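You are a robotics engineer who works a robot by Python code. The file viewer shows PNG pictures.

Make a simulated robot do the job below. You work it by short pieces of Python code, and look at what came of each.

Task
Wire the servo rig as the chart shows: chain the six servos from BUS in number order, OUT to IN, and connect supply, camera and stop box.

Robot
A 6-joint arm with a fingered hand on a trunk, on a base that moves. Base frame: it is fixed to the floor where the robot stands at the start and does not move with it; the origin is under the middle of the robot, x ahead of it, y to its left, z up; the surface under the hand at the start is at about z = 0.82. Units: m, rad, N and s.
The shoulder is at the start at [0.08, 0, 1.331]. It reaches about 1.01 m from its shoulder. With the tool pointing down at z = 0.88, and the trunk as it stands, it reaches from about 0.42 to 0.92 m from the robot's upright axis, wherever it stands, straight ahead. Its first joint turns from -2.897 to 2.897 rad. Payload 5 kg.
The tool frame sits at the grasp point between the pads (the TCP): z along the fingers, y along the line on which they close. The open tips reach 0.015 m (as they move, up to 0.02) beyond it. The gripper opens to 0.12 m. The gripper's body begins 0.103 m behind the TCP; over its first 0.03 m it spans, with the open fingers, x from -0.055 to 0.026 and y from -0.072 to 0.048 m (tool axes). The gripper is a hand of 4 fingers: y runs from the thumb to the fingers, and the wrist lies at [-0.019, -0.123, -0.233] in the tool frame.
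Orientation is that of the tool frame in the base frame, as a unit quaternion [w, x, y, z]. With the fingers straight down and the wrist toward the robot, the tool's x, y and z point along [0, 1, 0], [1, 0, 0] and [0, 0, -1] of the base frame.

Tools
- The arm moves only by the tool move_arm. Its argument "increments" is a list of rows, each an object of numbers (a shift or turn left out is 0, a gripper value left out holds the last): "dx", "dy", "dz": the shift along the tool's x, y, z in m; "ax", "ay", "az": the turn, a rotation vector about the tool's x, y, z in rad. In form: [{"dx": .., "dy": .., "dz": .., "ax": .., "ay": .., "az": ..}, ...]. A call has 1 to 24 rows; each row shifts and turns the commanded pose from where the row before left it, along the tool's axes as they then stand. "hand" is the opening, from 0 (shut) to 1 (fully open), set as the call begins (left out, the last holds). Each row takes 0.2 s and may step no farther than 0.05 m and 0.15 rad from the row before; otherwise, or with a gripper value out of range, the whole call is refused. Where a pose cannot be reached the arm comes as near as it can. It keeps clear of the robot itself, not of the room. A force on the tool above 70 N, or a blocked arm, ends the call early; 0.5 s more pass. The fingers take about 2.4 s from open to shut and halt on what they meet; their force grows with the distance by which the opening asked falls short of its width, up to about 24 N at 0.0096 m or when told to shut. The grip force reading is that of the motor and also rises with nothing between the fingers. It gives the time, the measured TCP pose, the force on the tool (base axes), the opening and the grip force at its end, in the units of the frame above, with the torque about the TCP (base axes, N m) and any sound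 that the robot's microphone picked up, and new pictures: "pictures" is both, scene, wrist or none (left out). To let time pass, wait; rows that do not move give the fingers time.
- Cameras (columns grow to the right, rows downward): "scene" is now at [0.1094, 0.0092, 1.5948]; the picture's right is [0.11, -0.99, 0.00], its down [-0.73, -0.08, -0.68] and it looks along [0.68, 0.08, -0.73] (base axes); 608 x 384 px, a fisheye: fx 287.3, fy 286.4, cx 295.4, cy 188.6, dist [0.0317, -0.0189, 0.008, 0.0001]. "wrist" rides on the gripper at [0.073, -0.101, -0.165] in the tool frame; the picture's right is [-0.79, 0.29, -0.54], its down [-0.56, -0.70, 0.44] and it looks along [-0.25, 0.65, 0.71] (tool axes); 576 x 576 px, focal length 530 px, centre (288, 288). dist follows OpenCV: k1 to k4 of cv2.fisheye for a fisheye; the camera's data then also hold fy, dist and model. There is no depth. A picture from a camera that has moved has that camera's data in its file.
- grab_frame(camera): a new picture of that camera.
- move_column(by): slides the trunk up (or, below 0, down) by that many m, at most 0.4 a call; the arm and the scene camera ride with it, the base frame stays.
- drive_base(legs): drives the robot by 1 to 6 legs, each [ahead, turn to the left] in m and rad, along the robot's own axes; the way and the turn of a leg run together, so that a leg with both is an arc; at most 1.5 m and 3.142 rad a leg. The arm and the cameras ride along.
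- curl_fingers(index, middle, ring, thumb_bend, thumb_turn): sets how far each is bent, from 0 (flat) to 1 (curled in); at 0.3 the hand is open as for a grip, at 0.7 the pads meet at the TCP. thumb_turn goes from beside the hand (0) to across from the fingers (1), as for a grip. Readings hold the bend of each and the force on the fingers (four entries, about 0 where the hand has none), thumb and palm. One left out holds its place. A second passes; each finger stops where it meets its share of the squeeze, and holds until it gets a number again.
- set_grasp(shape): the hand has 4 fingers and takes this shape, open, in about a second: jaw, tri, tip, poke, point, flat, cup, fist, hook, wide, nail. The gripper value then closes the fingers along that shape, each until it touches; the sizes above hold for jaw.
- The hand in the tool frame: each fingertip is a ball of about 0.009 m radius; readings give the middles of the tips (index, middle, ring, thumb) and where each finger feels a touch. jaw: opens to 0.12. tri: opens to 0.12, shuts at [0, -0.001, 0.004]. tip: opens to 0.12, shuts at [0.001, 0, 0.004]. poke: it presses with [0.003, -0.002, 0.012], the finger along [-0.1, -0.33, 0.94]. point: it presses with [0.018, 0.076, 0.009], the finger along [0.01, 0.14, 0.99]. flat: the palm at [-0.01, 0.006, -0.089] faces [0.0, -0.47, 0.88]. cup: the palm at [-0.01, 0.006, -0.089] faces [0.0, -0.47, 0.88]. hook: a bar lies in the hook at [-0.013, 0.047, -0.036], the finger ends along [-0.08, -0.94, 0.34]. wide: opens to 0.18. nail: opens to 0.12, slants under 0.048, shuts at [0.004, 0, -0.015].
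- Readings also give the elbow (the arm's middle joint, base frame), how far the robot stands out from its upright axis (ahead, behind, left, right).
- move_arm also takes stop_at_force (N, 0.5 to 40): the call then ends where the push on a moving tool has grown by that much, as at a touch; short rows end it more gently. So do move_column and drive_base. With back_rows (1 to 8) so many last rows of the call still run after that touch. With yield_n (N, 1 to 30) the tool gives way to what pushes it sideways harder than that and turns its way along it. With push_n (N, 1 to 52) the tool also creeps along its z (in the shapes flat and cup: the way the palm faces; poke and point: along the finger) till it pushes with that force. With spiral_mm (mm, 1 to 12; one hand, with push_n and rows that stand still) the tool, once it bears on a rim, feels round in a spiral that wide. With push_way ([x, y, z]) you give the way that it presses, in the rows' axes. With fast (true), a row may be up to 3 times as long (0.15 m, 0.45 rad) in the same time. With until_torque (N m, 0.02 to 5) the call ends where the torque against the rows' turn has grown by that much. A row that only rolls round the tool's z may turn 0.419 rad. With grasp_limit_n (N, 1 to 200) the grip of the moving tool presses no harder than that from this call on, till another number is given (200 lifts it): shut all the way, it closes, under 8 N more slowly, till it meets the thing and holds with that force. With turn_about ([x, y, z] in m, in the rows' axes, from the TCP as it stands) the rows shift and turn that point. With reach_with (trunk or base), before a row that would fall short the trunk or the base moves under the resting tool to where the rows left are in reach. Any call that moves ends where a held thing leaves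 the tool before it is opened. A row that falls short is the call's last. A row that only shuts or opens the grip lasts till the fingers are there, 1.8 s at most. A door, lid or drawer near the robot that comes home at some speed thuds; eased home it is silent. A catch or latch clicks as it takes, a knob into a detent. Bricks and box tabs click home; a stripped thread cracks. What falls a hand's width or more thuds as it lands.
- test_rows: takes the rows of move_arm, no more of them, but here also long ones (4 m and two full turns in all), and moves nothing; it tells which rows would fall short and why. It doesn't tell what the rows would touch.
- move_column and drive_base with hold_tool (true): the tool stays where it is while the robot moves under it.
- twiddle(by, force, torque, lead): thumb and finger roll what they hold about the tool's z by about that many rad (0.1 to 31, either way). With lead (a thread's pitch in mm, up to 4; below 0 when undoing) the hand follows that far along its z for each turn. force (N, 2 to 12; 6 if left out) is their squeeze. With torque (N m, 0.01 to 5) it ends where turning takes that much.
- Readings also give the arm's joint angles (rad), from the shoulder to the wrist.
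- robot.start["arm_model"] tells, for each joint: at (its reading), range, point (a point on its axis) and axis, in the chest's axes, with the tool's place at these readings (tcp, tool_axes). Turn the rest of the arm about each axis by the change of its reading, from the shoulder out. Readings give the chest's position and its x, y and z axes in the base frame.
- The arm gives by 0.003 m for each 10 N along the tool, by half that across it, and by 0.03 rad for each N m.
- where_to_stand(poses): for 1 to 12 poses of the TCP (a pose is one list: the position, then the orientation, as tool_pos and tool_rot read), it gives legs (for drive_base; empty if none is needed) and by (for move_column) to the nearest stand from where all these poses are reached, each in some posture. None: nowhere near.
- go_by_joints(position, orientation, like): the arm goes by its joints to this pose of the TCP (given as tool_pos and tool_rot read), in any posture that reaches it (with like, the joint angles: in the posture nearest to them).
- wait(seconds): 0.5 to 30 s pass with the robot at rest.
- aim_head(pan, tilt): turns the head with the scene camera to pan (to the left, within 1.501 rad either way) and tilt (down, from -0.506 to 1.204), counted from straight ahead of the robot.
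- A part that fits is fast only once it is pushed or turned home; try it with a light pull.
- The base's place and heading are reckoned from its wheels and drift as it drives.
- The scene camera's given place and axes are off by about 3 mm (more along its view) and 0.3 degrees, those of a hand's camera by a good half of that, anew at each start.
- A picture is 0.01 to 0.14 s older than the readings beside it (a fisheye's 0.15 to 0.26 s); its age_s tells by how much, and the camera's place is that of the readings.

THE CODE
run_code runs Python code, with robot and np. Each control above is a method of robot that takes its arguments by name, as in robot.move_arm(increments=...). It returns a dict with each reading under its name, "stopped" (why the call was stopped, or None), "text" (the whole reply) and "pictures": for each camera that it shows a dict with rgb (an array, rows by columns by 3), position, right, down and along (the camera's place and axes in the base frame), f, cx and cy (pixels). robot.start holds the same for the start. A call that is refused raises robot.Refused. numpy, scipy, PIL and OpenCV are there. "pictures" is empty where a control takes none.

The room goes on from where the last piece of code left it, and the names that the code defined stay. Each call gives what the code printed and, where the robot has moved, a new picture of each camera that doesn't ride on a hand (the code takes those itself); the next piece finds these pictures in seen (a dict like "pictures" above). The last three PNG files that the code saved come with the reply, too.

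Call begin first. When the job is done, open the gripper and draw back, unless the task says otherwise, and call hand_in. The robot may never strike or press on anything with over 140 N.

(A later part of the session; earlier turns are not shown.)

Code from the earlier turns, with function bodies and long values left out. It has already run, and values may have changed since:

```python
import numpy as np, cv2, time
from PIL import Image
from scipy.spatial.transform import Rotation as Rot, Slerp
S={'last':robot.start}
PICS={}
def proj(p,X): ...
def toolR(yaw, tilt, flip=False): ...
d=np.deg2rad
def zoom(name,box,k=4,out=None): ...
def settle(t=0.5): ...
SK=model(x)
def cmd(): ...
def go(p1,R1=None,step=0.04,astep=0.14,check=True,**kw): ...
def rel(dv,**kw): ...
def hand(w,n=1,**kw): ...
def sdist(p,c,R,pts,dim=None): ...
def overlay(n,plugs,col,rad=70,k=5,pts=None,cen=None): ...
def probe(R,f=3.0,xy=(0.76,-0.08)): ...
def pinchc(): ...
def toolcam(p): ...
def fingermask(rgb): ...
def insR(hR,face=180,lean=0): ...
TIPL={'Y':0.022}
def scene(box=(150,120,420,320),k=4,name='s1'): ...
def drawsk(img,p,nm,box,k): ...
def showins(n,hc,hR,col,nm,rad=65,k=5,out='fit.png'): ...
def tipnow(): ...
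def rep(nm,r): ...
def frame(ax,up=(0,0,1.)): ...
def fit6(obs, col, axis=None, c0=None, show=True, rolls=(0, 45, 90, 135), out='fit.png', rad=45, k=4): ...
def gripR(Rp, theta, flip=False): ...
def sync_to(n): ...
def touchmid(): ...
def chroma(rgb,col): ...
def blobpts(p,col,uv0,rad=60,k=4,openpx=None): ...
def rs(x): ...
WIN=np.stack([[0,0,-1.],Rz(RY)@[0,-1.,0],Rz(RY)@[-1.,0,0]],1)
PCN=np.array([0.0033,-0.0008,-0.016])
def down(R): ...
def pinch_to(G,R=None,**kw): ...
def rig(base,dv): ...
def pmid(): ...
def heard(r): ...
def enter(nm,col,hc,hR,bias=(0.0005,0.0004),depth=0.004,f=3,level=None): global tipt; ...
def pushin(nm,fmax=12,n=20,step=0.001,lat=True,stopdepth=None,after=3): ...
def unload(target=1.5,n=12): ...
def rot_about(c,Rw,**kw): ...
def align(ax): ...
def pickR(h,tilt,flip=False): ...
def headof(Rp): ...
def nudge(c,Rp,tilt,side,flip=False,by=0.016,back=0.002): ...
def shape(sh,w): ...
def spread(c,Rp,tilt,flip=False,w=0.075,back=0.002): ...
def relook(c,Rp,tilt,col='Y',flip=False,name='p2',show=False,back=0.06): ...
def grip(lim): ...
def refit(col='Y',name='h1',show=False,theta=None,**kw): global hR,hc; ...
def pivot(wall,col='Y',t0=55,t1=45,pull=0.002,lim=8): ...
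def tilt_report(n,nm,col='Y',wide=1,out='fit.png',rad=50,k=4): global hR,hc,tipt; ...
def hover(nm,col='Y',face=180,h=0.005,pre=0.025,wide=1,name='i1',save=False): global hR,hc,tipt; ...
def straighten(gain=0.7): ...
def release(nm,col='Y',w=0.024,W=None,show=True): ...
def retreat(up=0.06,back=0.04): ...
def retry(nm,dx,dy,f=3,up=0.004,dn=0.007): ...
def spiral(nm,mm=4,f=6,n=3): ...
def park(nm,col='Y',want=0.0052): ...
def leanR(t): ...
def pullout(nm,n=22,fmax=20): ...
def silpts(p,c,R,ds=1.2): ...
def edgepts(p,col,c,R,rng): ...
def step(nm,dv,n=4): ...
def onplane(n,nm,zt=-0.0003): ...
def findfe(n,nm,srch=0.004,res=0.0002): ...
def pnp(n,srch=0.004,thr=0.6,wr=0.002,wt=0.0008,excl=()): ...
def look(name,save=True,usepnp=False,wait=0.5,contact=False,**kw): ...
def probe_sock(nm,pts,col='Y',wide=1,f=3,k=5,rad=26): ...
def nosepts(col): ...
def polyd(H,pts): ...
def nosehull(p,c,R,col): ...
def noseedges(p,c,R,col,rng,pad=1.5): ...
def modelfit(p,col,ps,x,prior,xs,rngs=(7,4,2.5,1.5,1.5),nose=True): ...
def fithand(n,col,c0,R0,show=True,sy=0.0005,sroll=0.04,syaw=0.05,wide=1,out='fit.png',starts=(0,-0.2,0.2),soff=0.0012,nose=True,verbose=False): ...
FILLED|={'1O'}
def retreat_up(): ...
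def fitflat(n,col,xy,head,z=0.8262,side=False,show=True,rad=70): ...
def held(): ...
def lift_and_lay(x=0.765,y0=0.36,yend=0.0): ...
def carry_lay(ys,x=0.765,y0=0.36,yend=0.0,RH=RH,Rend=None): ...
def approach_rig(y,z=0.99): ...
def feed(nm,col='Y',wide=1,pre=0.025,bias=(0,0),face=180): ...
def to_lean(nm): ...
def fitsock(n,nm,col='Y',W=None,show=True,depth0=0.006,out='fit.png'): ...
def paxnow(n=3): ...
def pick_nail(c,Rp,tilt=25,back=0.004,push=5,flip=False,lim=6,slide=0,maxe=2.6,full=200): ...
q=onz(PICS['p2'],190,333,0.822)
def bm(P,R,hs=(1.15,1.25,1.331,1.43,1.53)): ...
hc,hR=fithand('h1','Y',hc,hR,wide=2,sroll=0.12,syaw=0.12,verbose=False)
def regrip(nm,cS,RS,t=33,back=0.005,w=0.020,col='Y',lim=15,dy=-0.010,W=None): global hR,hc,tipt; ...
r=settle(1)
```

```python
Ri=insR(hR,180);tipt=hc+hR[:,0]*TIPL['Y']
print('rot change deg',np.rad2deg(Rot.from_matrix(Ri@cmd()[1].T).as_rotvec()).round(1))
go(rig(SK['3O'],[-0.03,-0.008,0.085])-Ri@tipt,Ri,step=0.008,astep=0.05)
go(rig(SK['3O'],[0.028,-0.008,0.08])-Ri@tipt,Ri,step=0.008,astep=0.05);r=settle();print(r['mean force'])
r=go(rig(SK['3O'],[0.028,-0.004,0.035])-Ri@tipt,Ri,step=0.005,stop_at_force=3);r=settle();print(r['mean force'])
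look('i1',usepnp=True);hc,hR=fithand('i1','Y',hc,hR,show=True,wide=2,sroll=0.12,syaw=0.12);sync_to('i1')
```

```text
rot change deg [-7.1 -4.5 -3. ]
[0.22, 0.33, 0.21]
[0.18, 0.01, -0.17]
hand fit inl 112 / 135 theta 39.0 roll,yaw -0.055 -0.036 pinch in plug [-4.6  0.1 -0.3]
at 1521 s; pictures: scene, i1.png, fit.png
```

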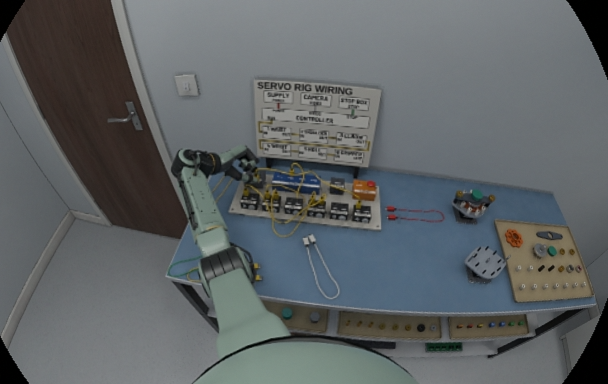

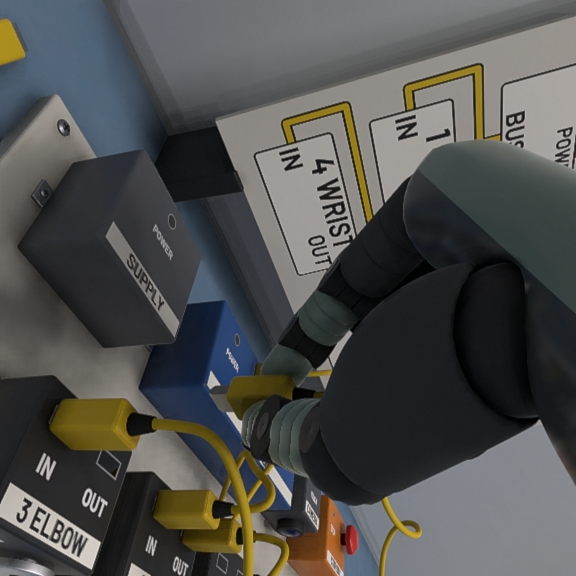

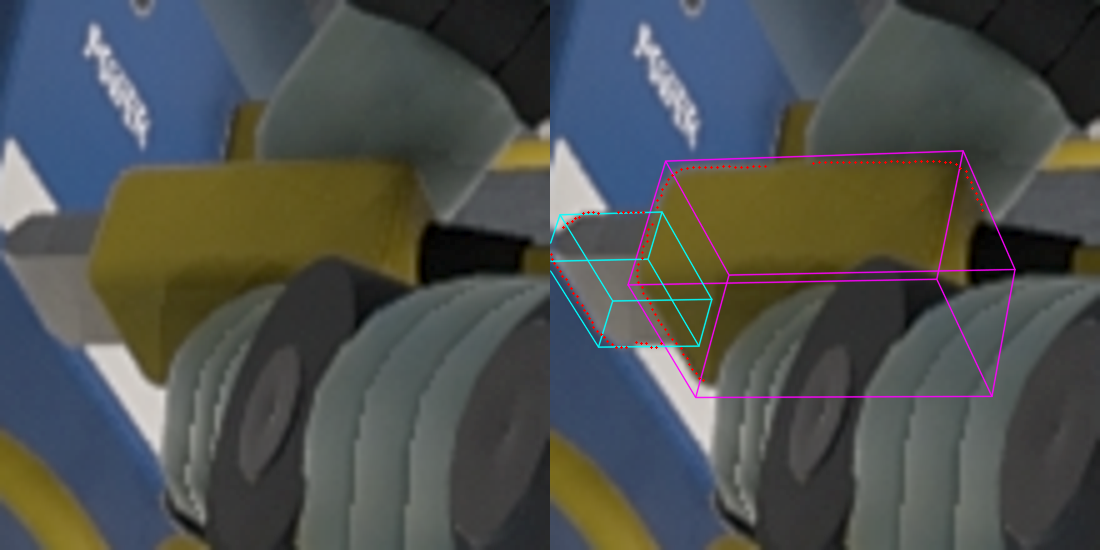

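```python
Ri=insR(hR,180);tipt=hc+hR[:,0]*TIPL['Y']
r=go(rig(SK['3O'],[0.026,-0.002,0.007])-Ri@tipt,Ri,step=0.003,astep=0.02,stop_at_force=3);r=settle();print(r['mean force'],r['finger forces'])
for dx in (0.013,0.0):
    go(rig(SK['3O'],[dx,0.0,0.005])-Ri@tipt,Ri,step=0.002,free=False,stop_at_force=3);r=settle();print(r['mean force'],r['finger forces'],r['fingertips'][0],r['fingertips'][3])
look('i1',usepnp=True);showins('i1',hc,hR,'Y','3O',rad=60,k=4,out='z1.png');sync_to('i1')
```

```text
[-0.35, -1.65, 1.55] [14.0, 0.0, 0.1, 0.0, 14.1, 0.0]
[0.63, -0.34, 0.7] [14.1, 0.0, 0.1, 0.0, 14.2, 0.0] [0.002, 0.0135, 0.0056] [-0.0012, -0.0122, 0.0028]
[0.32, -0.3, -0.23] [14.1, 0.0, 0.0, 0.0, 14.1, 0.1] [0.002, 0.0135, 0.0056] [-0.0012, -0.0122, 0.0028]
tip-socket (rig frame, mm) [0.14 1.05 5.11] axis [-0.    -0.001 -1.   ] wide [-0.007 -1.     0.001]
at 1529 s; pictures: scene, i1.png, z1.png
```

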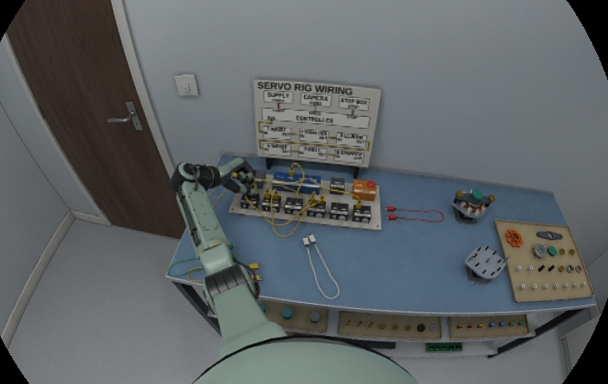

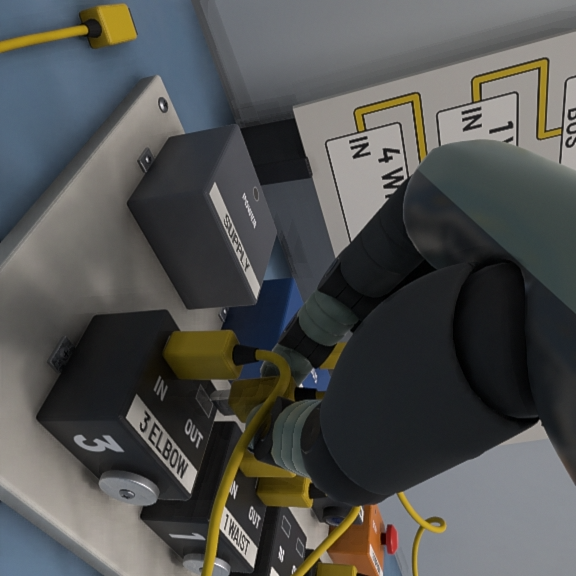

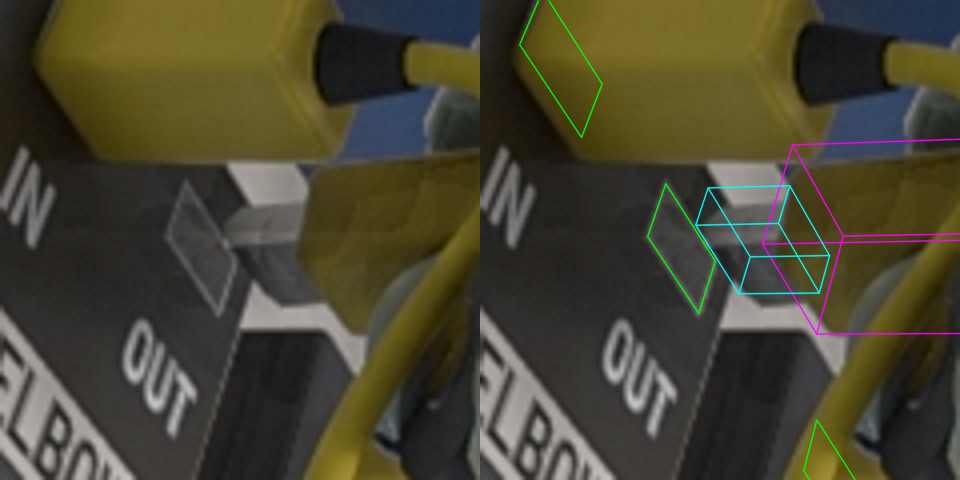

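```python
S['pax']=paxnow();print(S['pax'])
hc,hR=fithand('i1','Y',hc,hR,show=True,wide=2,sroll=0.12,syaw=0.12)
Ri=insR(hR,180);tipt=hc+hR[:,0]*TIPL['Y']
print('rot change deg',np.rad2deg(Rot.from_matrix(Ri@cmd()[1].T).as_rotvec()).round(1))
go(rig(SK['3O'],[0,0.0,0.004])-Ri@tipt,Ri,step=0.002,astep=0.03,free=False)
look('i1',usepnp=True,save=False);hc,hR=fithand('i1','Y',hc,hR,show=False,wide=2,sroll=0.12,syaw=0.12);showins('i1',hc,hR,'Y','3O',rad=50,k=5,out='z1.png');sync_to('i1')
```

```text
[0.1228 0.9866 0.1075]
hand fit inl 107 / 127 theta 37.6 roll,yaw 0.058 -0.034 pinch in plug [-5.   0.3 -0.2]
rot change deg [ 1.1 -4.  -4.9]
hand fit inl 101 / 113 theta 37.4 roll,yaw 0.043 -0.028 pinch in plug [-5.   0.3 -0.1]
tip-socket (rig frame, mm) [-0.35 -0.13  3.56] axis [ 0.005 -0.007 -1.   ] wide [-0.009 -1.     0.007]
at 1532 s; pictures: scene, fit.png, z1.png
```

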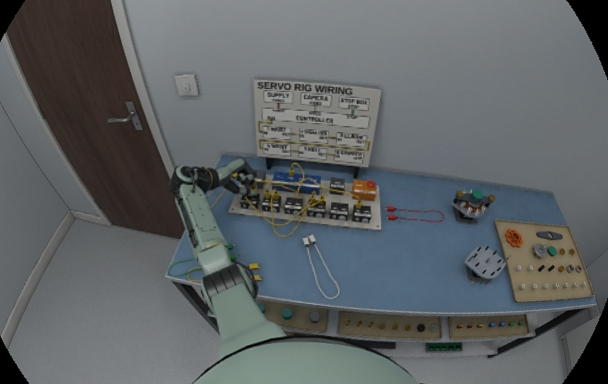

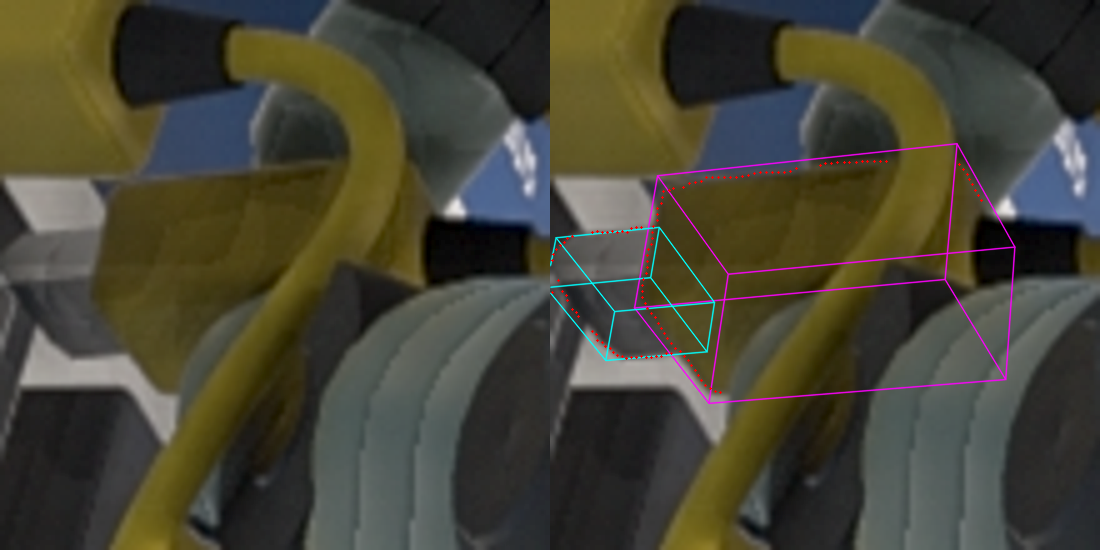

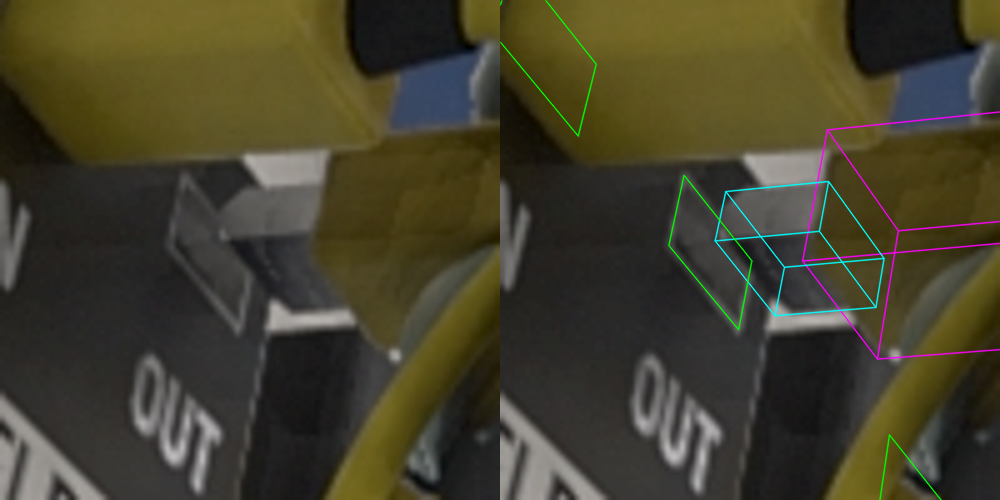

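```python
r=enter('3O','Y',hc,hR,bias=(0,0),level=180)
look('i2',usepnp=True,contact=True,save=False);showins('i2',hc,hR,'Y','3O',rad=60,k=4,out='z1.png')
print(S['last']['mean force'])
```

```text
t 1536.4 pos [0.9087, 0.2193, 0.8943] F [0.9, 0.4, 0.6] M [0.0, -0.01, -0.01] w 0.0082 ff [14.2, 0.0, 0.1, 0.1, 13.9, 0.1] stopped stopped in row 14: the force on the tool changed by as much as was asked; the commanded pose now lies on the row's line, as far along as the tool got
tip [ 1.1  0.1 -1.8] F [0.9, 0.4, 0.6] None ff [14.2, 0.0, 0.1, 0.1, 13.9, 0.1] w 0.0082 stop True
tip-socket (rig frame, mm) [-0.23 -0.04 -1.49] axis [-0.004  0.001 -1.   ] wide [ 0.001 -1.    -0.001]
[-0.14, -0.3, 0.78]
at 1537 s; pictures: scene, z1.png
```

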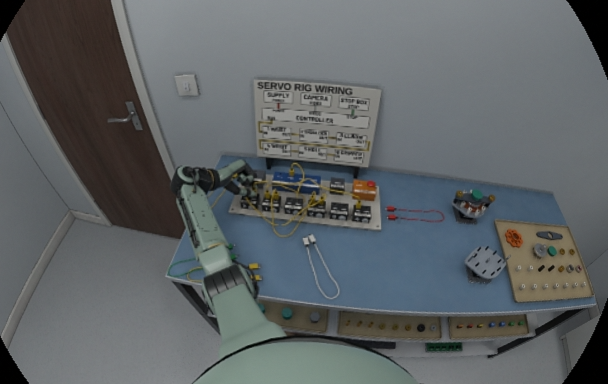

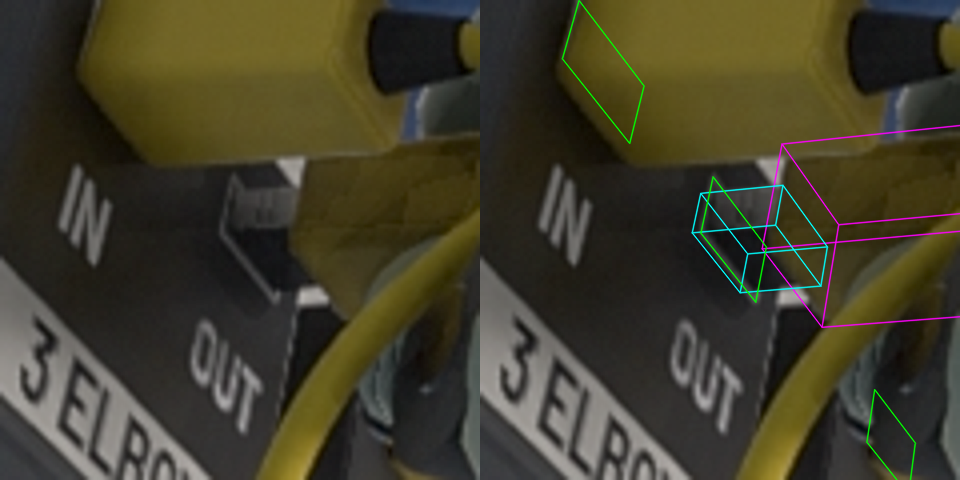

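```python
ok=pushin('3O',fmax=15,n=20,after=4)
if ok:
    FILLED.add('3O');c,R,dep=release('3O',w=0.021)
    Image.fromarray(PICS['r1']['rgb']).save('w.png')
```

```text
-1.9:(0.1 0.3 2.5) | -1.9:(-0.1 -0.1 2.9) | -3.3:(0.2 0.3 5.0) | -3.7:(0.1 -0.2 5.3) | -3.2:(0.1 -0.2 5.3) | -4.9:(0.3 -0.0 6.4) | -5.4:(0.3 -0.3 7.4) | -5.3:(0.2 -0.4 8.6) | -5.7:(1.1 -0.1 9.9) | -5.9:(1.7 -0.4 10.0) | -9.6:(0.6 -0.2 7.2)heard: snap | -10.5:(0.0 -0.1 8.0) | -10.6:(-0.2 -1.4 9.2) | -10.8:(-0.4 0.0 10.5) | -10.7:(-0.6 -0.6 11.9)
ff [13.8, 0.1, 0.0, 0.1, 14.7, 0.0] stopped None snap True
t 1551.5 pos [0.908, 0.2205, 0.8859] F [-1.9, 0.0, 7.6] M [0.06, 0.01, 0.03] w 0.0085 ff [13.6, 0.0, 0.1, 0.1, 14.9, 0.0] stopped None
in socket 3O depth mm 8.4 axis [-0.006 -0.013 -1.   ] inl 61 73
at 1556 s; pictures: scene, fit.png, w.png
```

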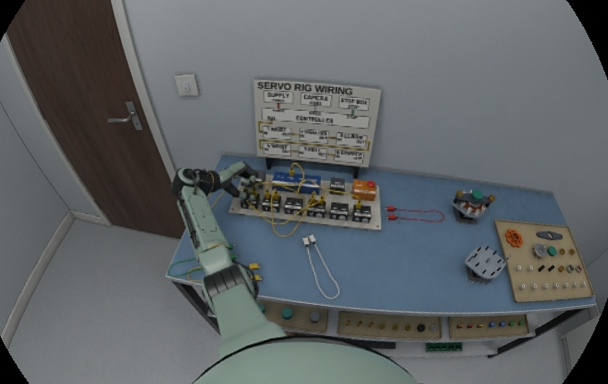

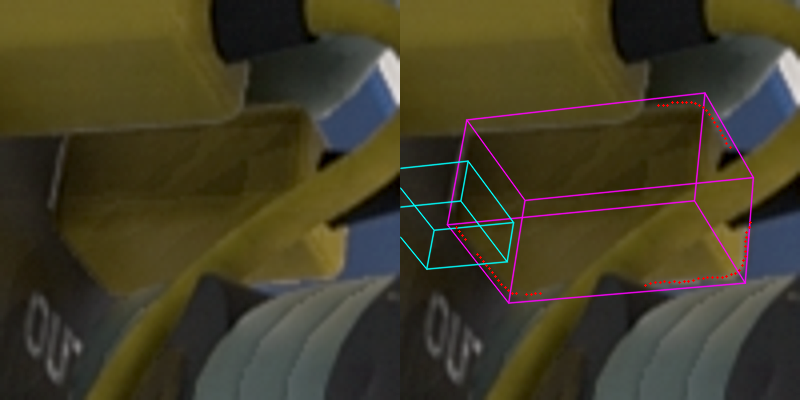

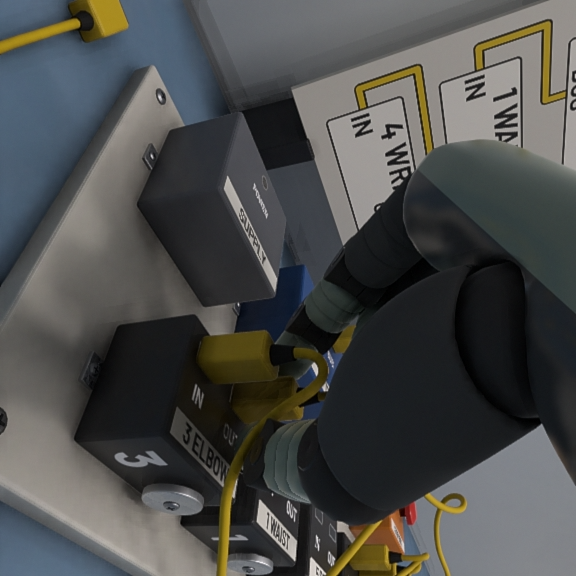

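```python
def lift_off():
    for dv,st in (([0,-0.003,0.015],0.003),([0,0.004,0.025],0.005),([0,0.02,0.06],0.01)):
        r=rel(dv,step=st,stop_at_force=3.5)
        if r['stopped']: print('lift stopped',r['contact_force']);return False
    return True
lift_off()
S['pc']=PCN.copy()
pinch_to([0.82,0.22,1.03],toolR(d(-40),d(25),True),step=0.02,astep=0.1)
shape('nail',0.026)
pinch_to([0.77,0.02,1.0],toolR(d(90),d(25)),step=0.02,astep=0.1)
look('w',usepnp=True);sync_to('w');scene()
```

```text
at 1573 s; pictures: scene, w.png, s1.png
```

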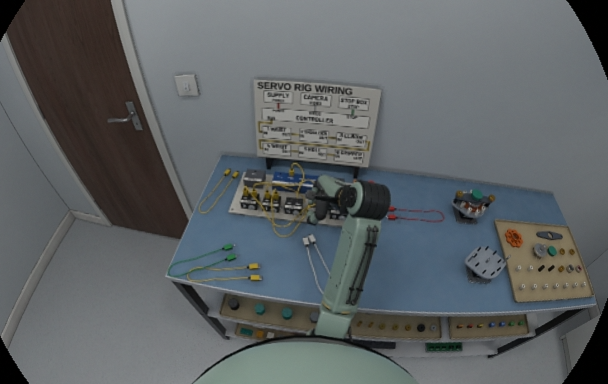

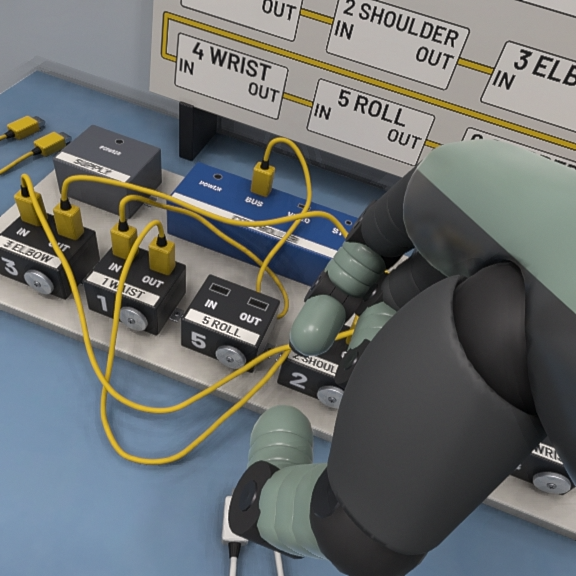

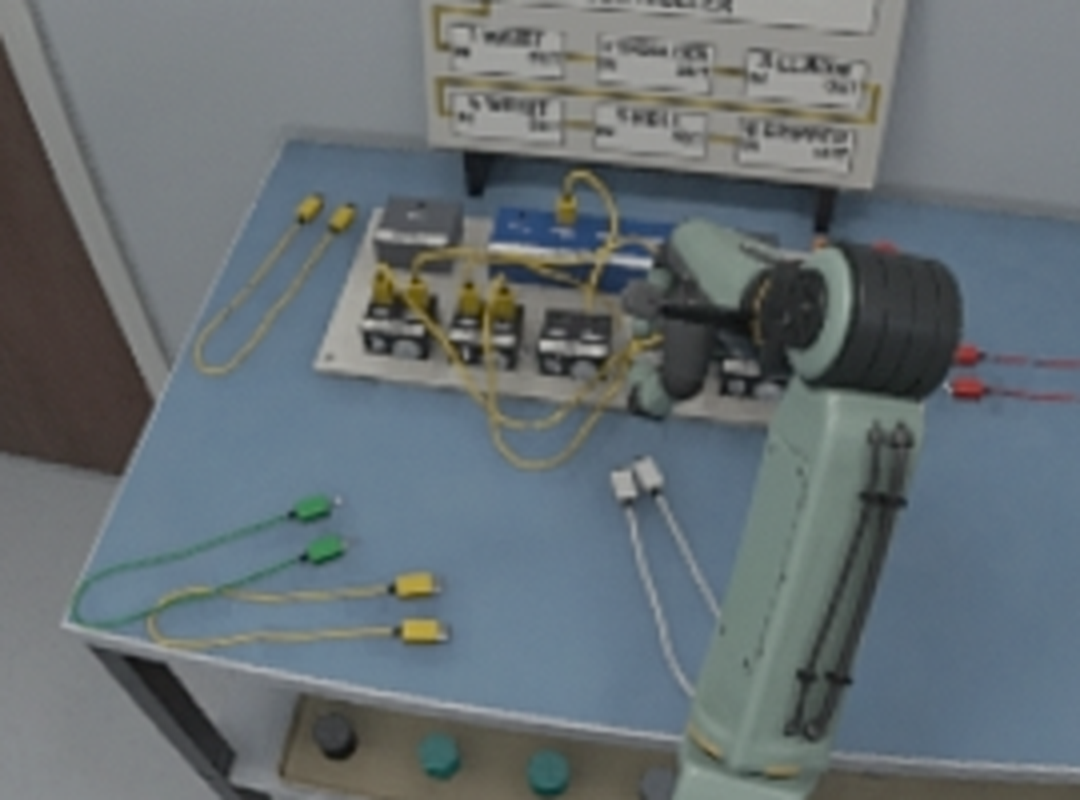

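```python
pinch_to([0.70,-0.15,0.95],toolR(d(90),d(25)),step=0.025,astep=0.1)
r=hand(0.011,6);print(r['fingertips'],r['bend'])
look('w',save=False);zoom('w',(220,140,576,576),2.4)
q=toolcam(PICS['w'])
def onx(u,v,x):
    dv=q['along']+q['right']*(u-q['cx'])/q['f']+q['down']*(v-q['cy'])/q['f'];t=(x-q['position'][0])/dv[0];return q['position']+t*dv
print([np.round(proj(q,np.array(f))[0],1) for f in r['fingertips']])
```

```text
[[0.0046, 0.0152, -0.0144], [-0.0111, -0.0041, -0.0556], [-0.0329, -0.0086, -0.0654], [0.0031, -0.0151, -0.0163]] [0.73, 0.93, 0.95, 0.48, 1.0]
Traceback (most recent call last):
  File "code180", line 3, in <module>
    look('w',save=False);zoom('w',(220,140,576,576),2.4)
                         ~~~~^^^^^^^^^^^^^^^^^^^^^^^^^^^
  File "code7", line 3, in zoom
    im=Image.fromarray(PICS[name]['rgb']).crop(box);im=im.resize((im.width*k,im.height*k),Image.BICUBIC);im.save((out or name+'_z')+'.png')
                                                       ~~~~~~~~~^^^^^^^^^^^^^^^^^^^^^^^^^^^^^^^^^^^^^^^^
TypeError: 'float' object cannot be interpreted as an integer
at 1578 s; pictures: scene
```

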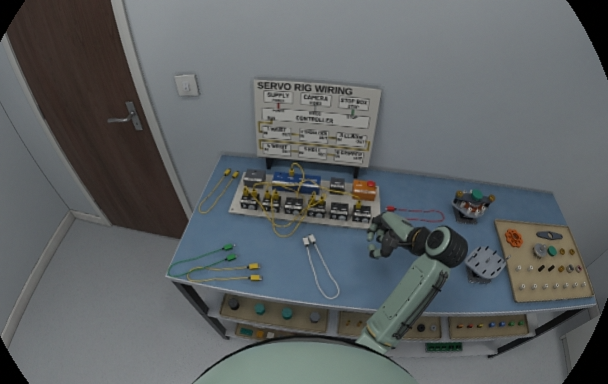

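```python
q=toolcam(PICS['w'])
def gridpic(name,x0,box=(220,130,520,560),k=2,ys=np.arange(-0.08,0.081,0.01),zs=np.arange(-0.10,0.011,0.01),out='z1.png'):
    q=toolcam(PICS[name]);im=np.array(Image.fromarray(PICS[name]['rgb']).crop(box).resize(((box[2]-box[0])*k,(box[3]-box[1])*k),Image.BICUBIC))
    f=lambda y,z:tuple(((proj(q,np.array([x0,y,z]))[0]-box[:2])*k).astype(int).tolist())
    for y in ys:
        cv2.line(im,f(y,zs[0]),f(y,zs[-1]),(255,0,0),1);cv2.putText(im,str(int(round(y*1e3))),f(y,zs[-1]),0,0.45,(255,255,0),1)
    for z in zs:
        cv2.line(im,f(ys[0],z),f(ys[-1],z),(0,255,0),1);cv2.putText(im,str(int(round(z*1e3))),f(ys[-1],z),0,0.45,(255,255,255),1)
    Image.fromarray(im).save(out)
gridpic('w',0.006,box=(200,130,520,560),k=3)
```

```text
at 1578 s; pictures: z1.png
```

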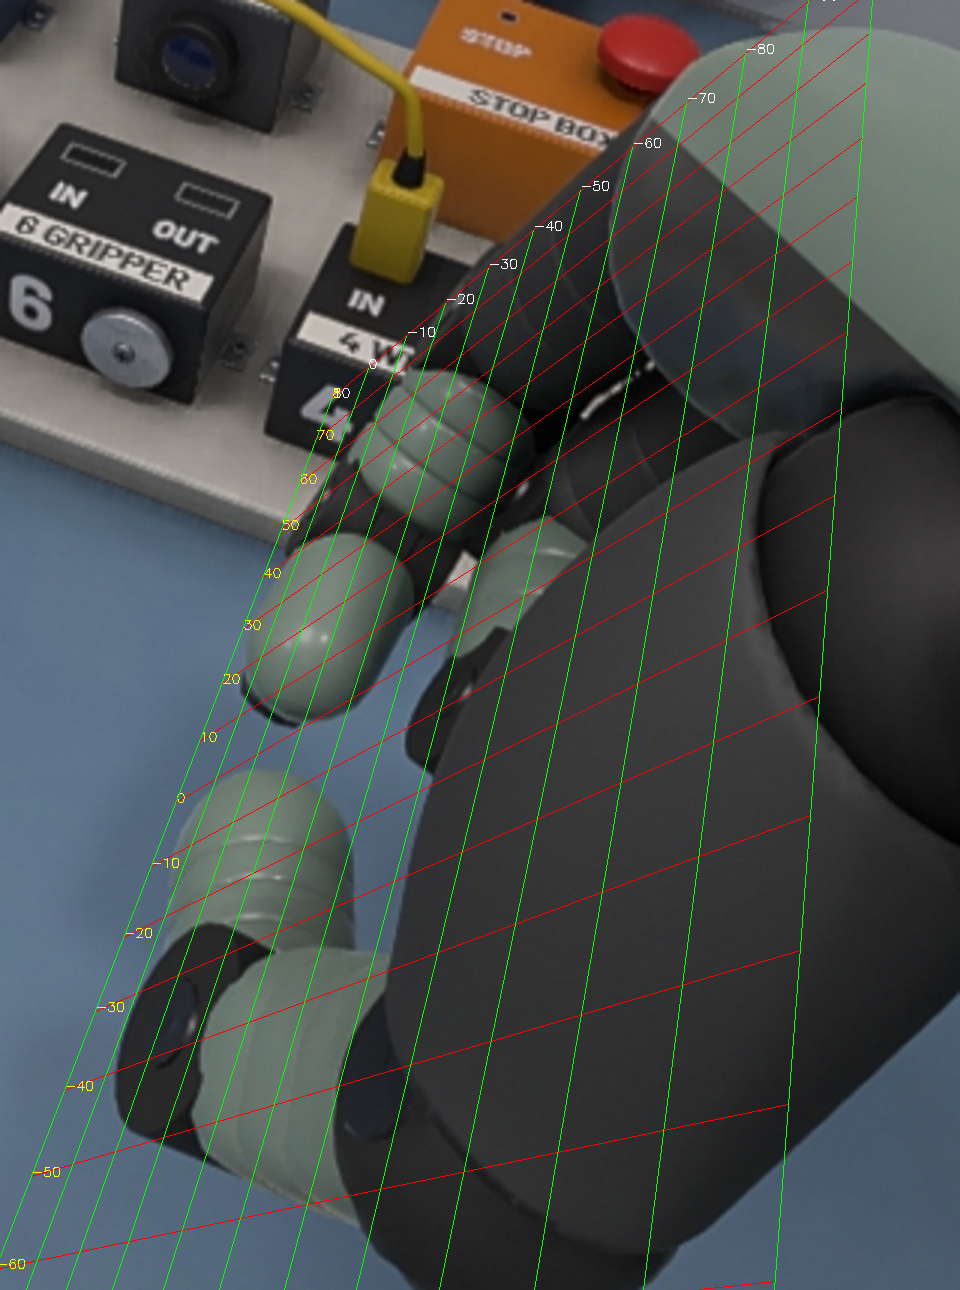

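```python
pinch_to([0.80,-0.10,1.02],toolR(d(-70),d(25),True),step=0.02,astep=0.1)
shape('tip',0.022)
go(rig(SK['4I'],[-0.012,0.02,0.125]),leanR(28),step=0.02,astep=0.1)
go(rig(SK['4I'],[-0.005,0.005,0.09]),leanR(28),step=0.01,stop_at_force=3)
look('g1',usepnp=True);sync_to('g1')
cS,RS,dep=fitsock('g1','4I',depth0=0.008,show=True);scene()
```

```text
in socket 4I depth mm 9.1 axis [-0.011  0.011 -1.   ] inl 119 122
at 1589 s; pictures: scene, g1.png, fit.png, s1.png
```

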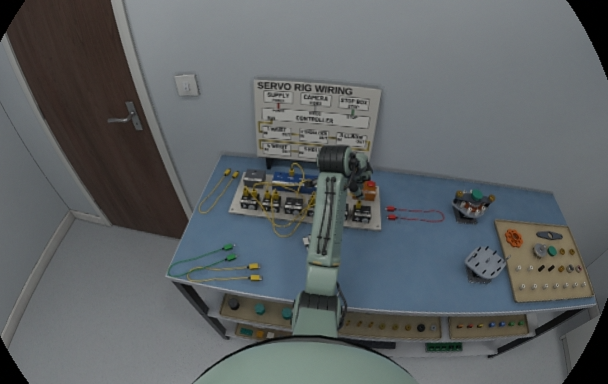

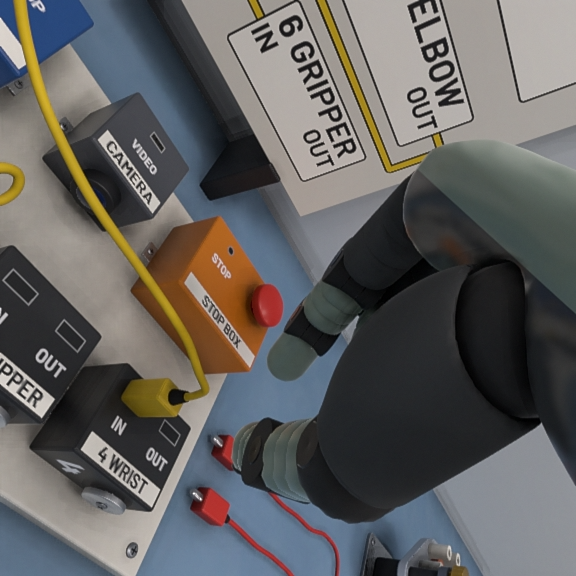

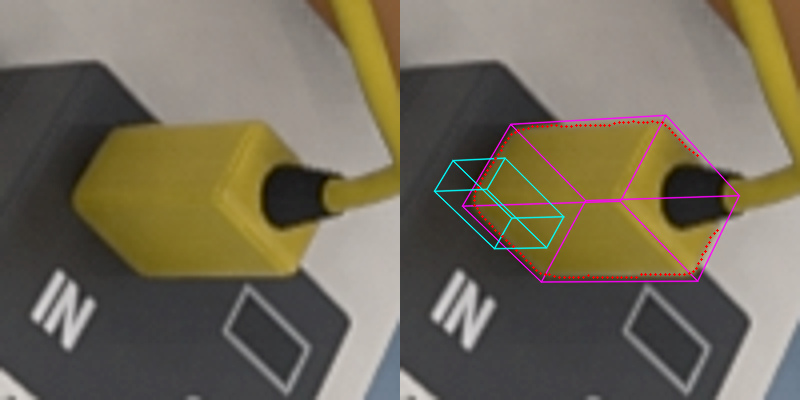

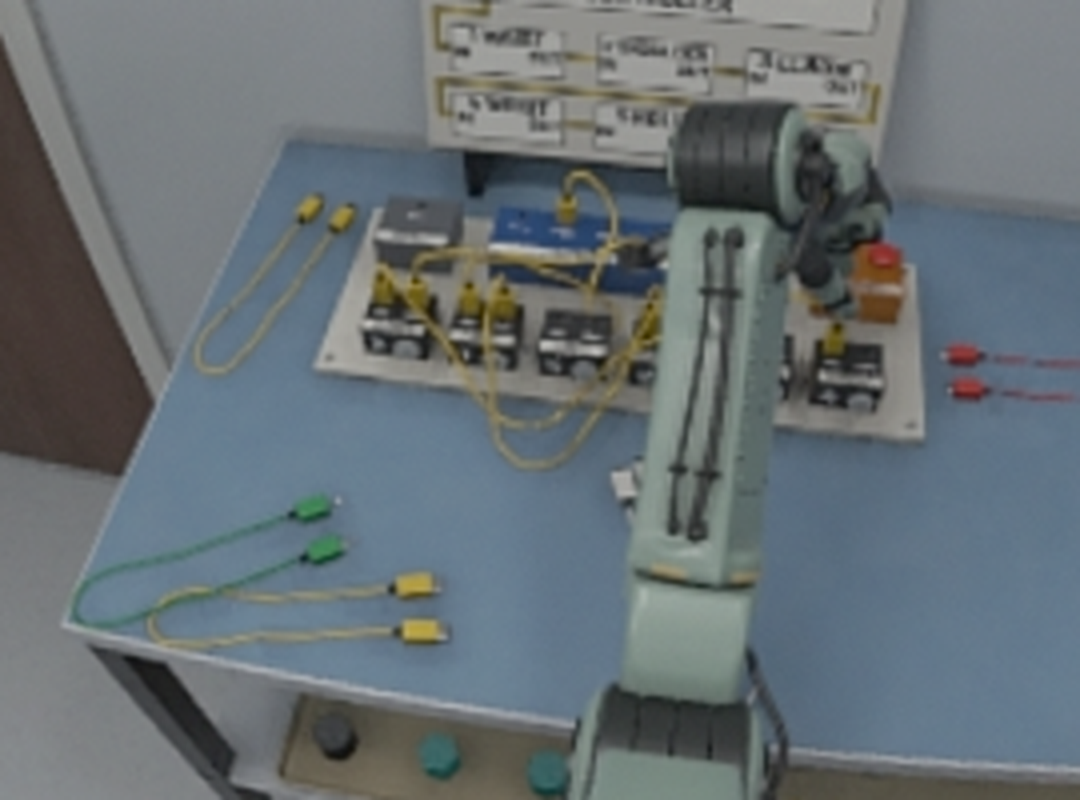

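```python
cS=SK['4I']+[0,0,TIPL['Y']-0.0088];RS=WIN.copy()
if regrip('4I',cS,RS,t=30,dy=0,lim=16):
    pullout('4I',n=16,fmax=14);FILLED.discard('4I')
    rel([0,0,0.012],step=0.004);r=settle();print(r['mean force'])
    S['pax']=paxnow();print(S['pax'])
    refit('Y',show=True,wide=2,sroll=0.12,syaw=0.12)
```

```text
in socket 4I depth mm 8.8 axis [-0.013  0.018 -1.   ] inl 72 86
t 1597.4 pos [0.8939, -0.1317, 0.8884] F [-0.4, -3.2, 2.8] M [-0.03, -0.1, -0.04] w 0.0002 ff [16.8, 0.0, 0.1, 0.0, 16.3, 0.0] stopped None
[[0.0053, 0.0107, 0.0062], [-0.0113, -0.0028, -0.0693], [-0.034, -0.0045, -0.0773], [0.0001, -0.0133, 0.004]] [[0.0049, 0.0047, 0.0058], None, None, [0.0012, -0.0061, 0.0037]]
-8.2:(0.8 -2.6 -0.1) | -8.0:(1.4 -2.3 -1.7) | -6.7:(0.8 -0.7 -4.9) | -6.0:(-0.1 -0.5 -8.5) | -4.5:(0.5 -0.5 -9.8) | -3.4:(0.9 -0.7 -9.7) | 1.6:(0.2 0.0 -1.3)heard: pop | 3.7:(-0.1 0.0 0.2)
ff [18.4, 0.0, 0.1, 0.1, 18.3, 0.0] None
[0.82, -0.05, -0.25]
[0.1807 0.9773 0.1109]
hand fit inl 95 / 110 theta 29.8 roll,yaw 0.069 0.021 pinch in plug [-4.7 -0.1  0.1]
at 1609 s; pictures: scene, z1.png, fit.png
```

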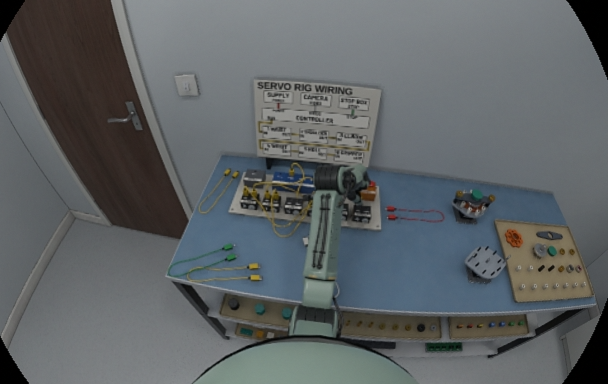

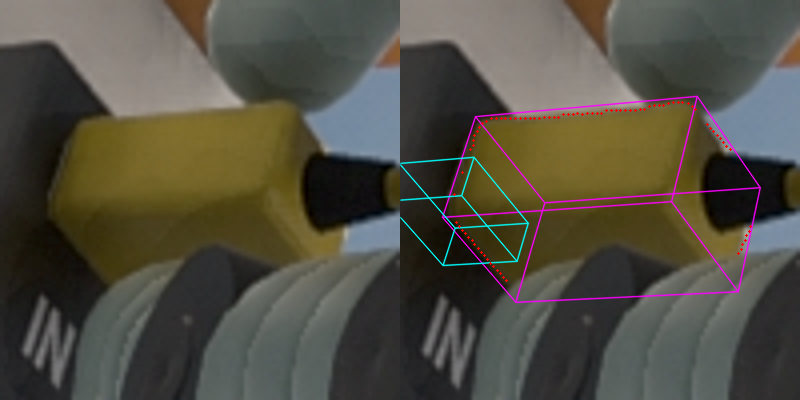

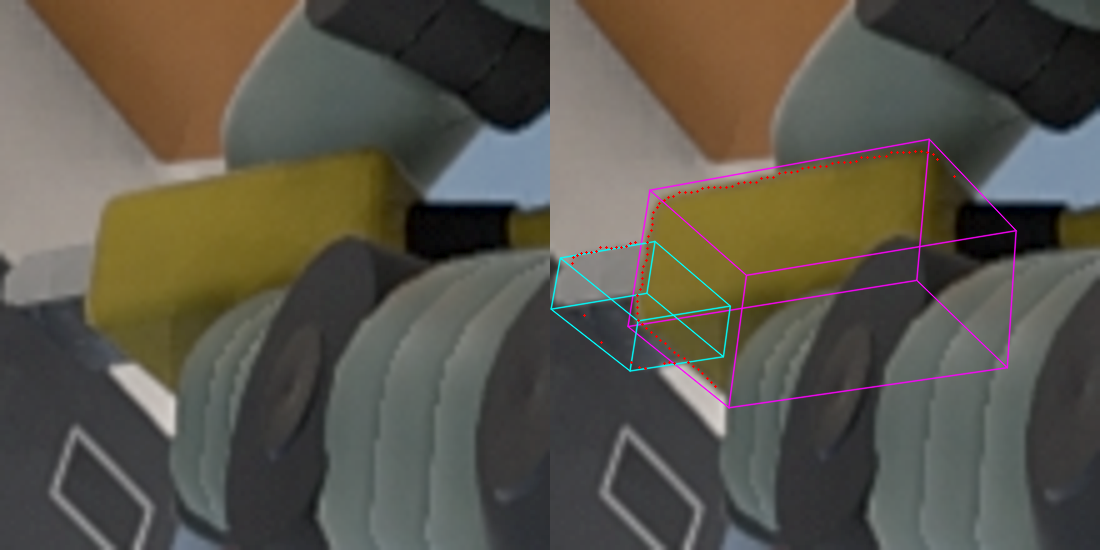

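```python
def thover(nm,col='Y',h=0.004,iters=1,sr=0.12):
    global hc,hR,tipt
    for k in range(iters):
        Ri=insR(hR,180);tipt=hc+hR[:,0]*TIPL[col]
        go(rig(SK[nm],[0,0.0,h])-Ri@tipt,Ri,step=0.003,astep=0.03,free=False)
        look('i1',usepnp=True,save=False);hc,hR=fithand('i1',col,hc,hR,show=False,wide=2,sroll=sr,syaw=sr);showins('i1',hc,hR,col,nm,rad=50,k=5,out='z1.png');sync_to('i1')
Ri=insR(hR,180);tipt=hc+hR[:,0]*TIPL['Y']
go(rig(SK['4I'],[0.025,0.005,0.02])-Ri@tipt,Ri,step=0.005,astep=0.04)
go(rig(SK['6O'],[0.025,0.0,0.012])-Ri@tipt,Ri,step=0.005,astep=0.04);r=settle();print(r['mean force'])
thover('6O')
Image.fromarray(PICS['i1']['rgb']).save('w.png')
```

```text
[0.27, 0.02, -0.21]
hand fit inl 98 / 115 theta 28.2 roll,yaw 0.078 -0.01 pinch in plug [-4.7 -0.   0.2]
tip-socket (rig frame, mm) [-1.13 -0.43  4.48] axis [-0.037 -0.024 -0.999] wide [ 0.006 -1.     0.026]
at 1615 s; pictures: scene, z1.png, w.png
```

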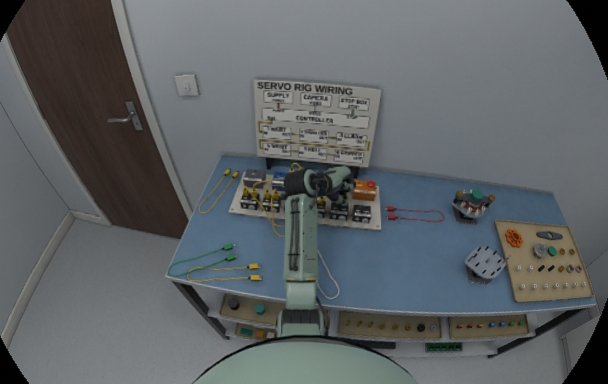

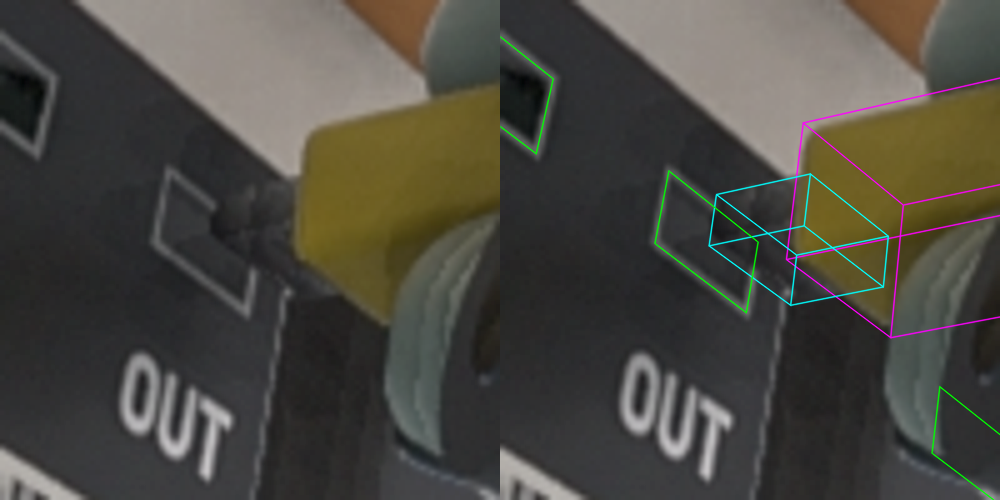

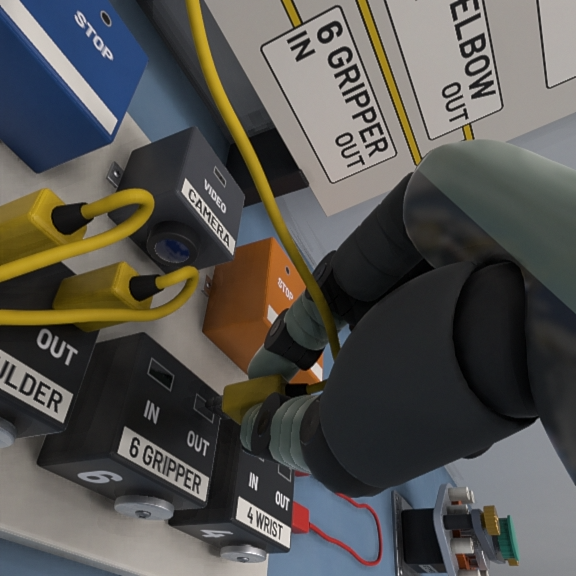

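```python
def try_in(nm,col='Y',level=180,bias=(0,0),mind=0.0012,rad=45):
    r=enter(nm,col,hc,hR,bias=bias,level=level)
    look('i2',usepnp=True,contact=True,save=False);e=showins('i2',hc,hR,col,nm,rad=rad,k=5,out='z1.png');F=S['last']['mean force'];print(F)
    return e[2]<-mind
if try_in('6O'):
    ok=pushin('6O',fmax=14,n=20,after=2)
    if ok:
        FILLED.add('6O');c,R,dep=release('6O',w=0.021)
```

```text
t 1619.6 pos [0.8942, -0.0878, 0.8969] F [-0.1, 0.7, 0.7] M [-0.01, -0.05, -0.01] w 0.0 ff [18.9, 0.0, 0.0, 0.0, 18.7, 0.0] stopped stopped in row 15: the force on the tool changed by as much as was asked; the commanded pose now lies on the row's line, as far along as the tool got
tip [ 0.9 -1.  -1.6] F [-0.1, 0.7, 0.7] None ff [18.9, 0.0, 0.0, 0.0, 18.7, 0.0] w 0.0 stop True
tip-socket (rig frame, mm) [ 0.1  -0.35 -1.83] axis [ 0.004  0.003 -1.   ] wide [ 0.004 -1.    -0.004]
[-0.16, -0.27, 0.32]
-1.8:(0.4 -0.6 2.0) | -3.2:(0.3 -0.5 3.5) | -3.4:(0.4 -0.7 4.3) | -3.1:(0.3 -0.8 5.2) | -4.0:(0.1 -0.6 5.4) | -4.5:(-0.1 -0.8 6.6) | -4.7:(0.3 -0.8 7.4) | -5.6:(-0.2 -0.3 8.3) | -8.5:(-0.1 -0.5 7.2)heard: snap | -9.5:(-0.1 -0.7 6.5) | -9.4:(0.3 -0.9 7.2)
ff [19.2, 0.0, 0.1, 0.0, 19.3, 0.0] stopped None snap True
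t 1631.0 pos [0.8933, -0.0872, 0.8893] F [-0.1, 0.0, 6.0] M [0.02, 0.01, 0.01] w 0.0 ff [18.9, 0.0, 0.0, 0.0, 19.4, 0.0] stopped None
in socket 6O depth mm 9.0 axis [-0.014  0.014 -1.   ] inl 85 101
at 1635 s; pictures: scene, z1.png, fit.png
```

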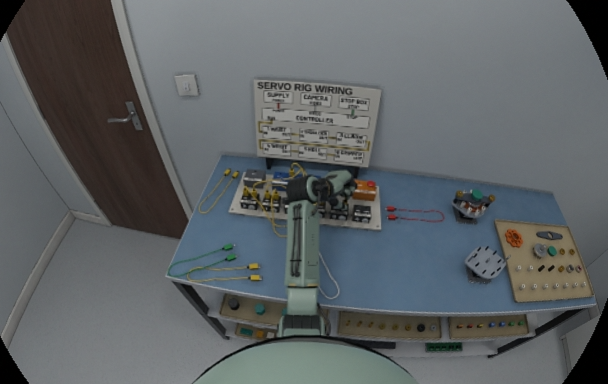

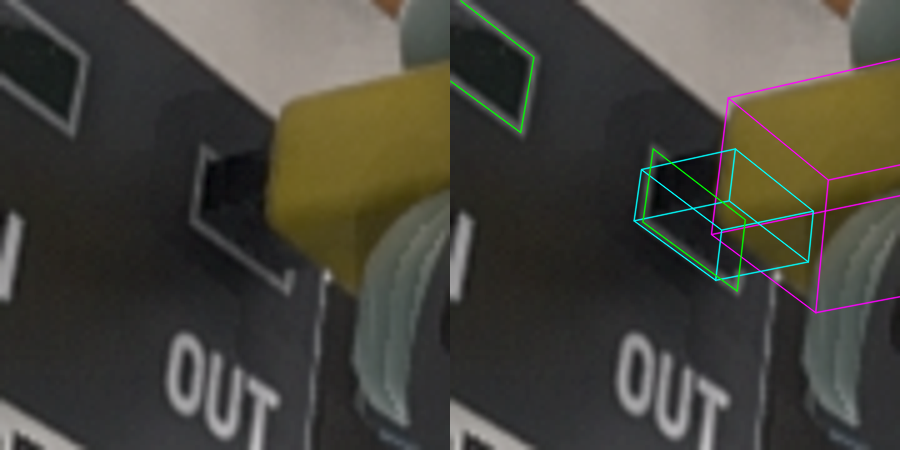

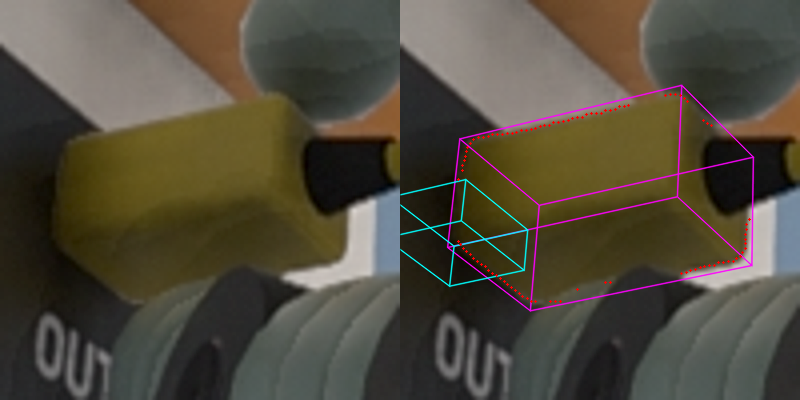

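```python
for dv,st in (([0,-0.003,0.02],0.003),([0,-0.005,0.04],0.005),([-0.02,0.0,0.06],0.01)):
    r=rel(dv,step=st,stop_at_force=3.5);print(r['stopped'],r['contact_force'])
S['pc']=PCN.copy()
pinch_to([0.72,0.0,1.0],toolR(d(-80),d(25),True),step=0.025,astep=0.1)
shape('nail',0.026)
pinch_to([0.65,0.11,0.90],step=0.025)
look('p1')
cA,RA,_=fitflat('p1','Y',[0.662,0.173],d(-80),show=False,rad=45)
cB,RB,_=fitflat('p1','Y',[0.625,0.163],d(-80),show=False,rad=45)
scene()
```

```text
None [0.2, 0.1, 0.0]
None [0.3, 0.5, 0.6]
None [-0.6, -0.4, -0.2]
flat [0.662  0.1779 0.8262] -75.9 inl 187 212
flat [0.6253 0.1665 0.8262] -83.8 inl 189 219
at 1651 s; pictures: scene, p1.png, s1.png
```

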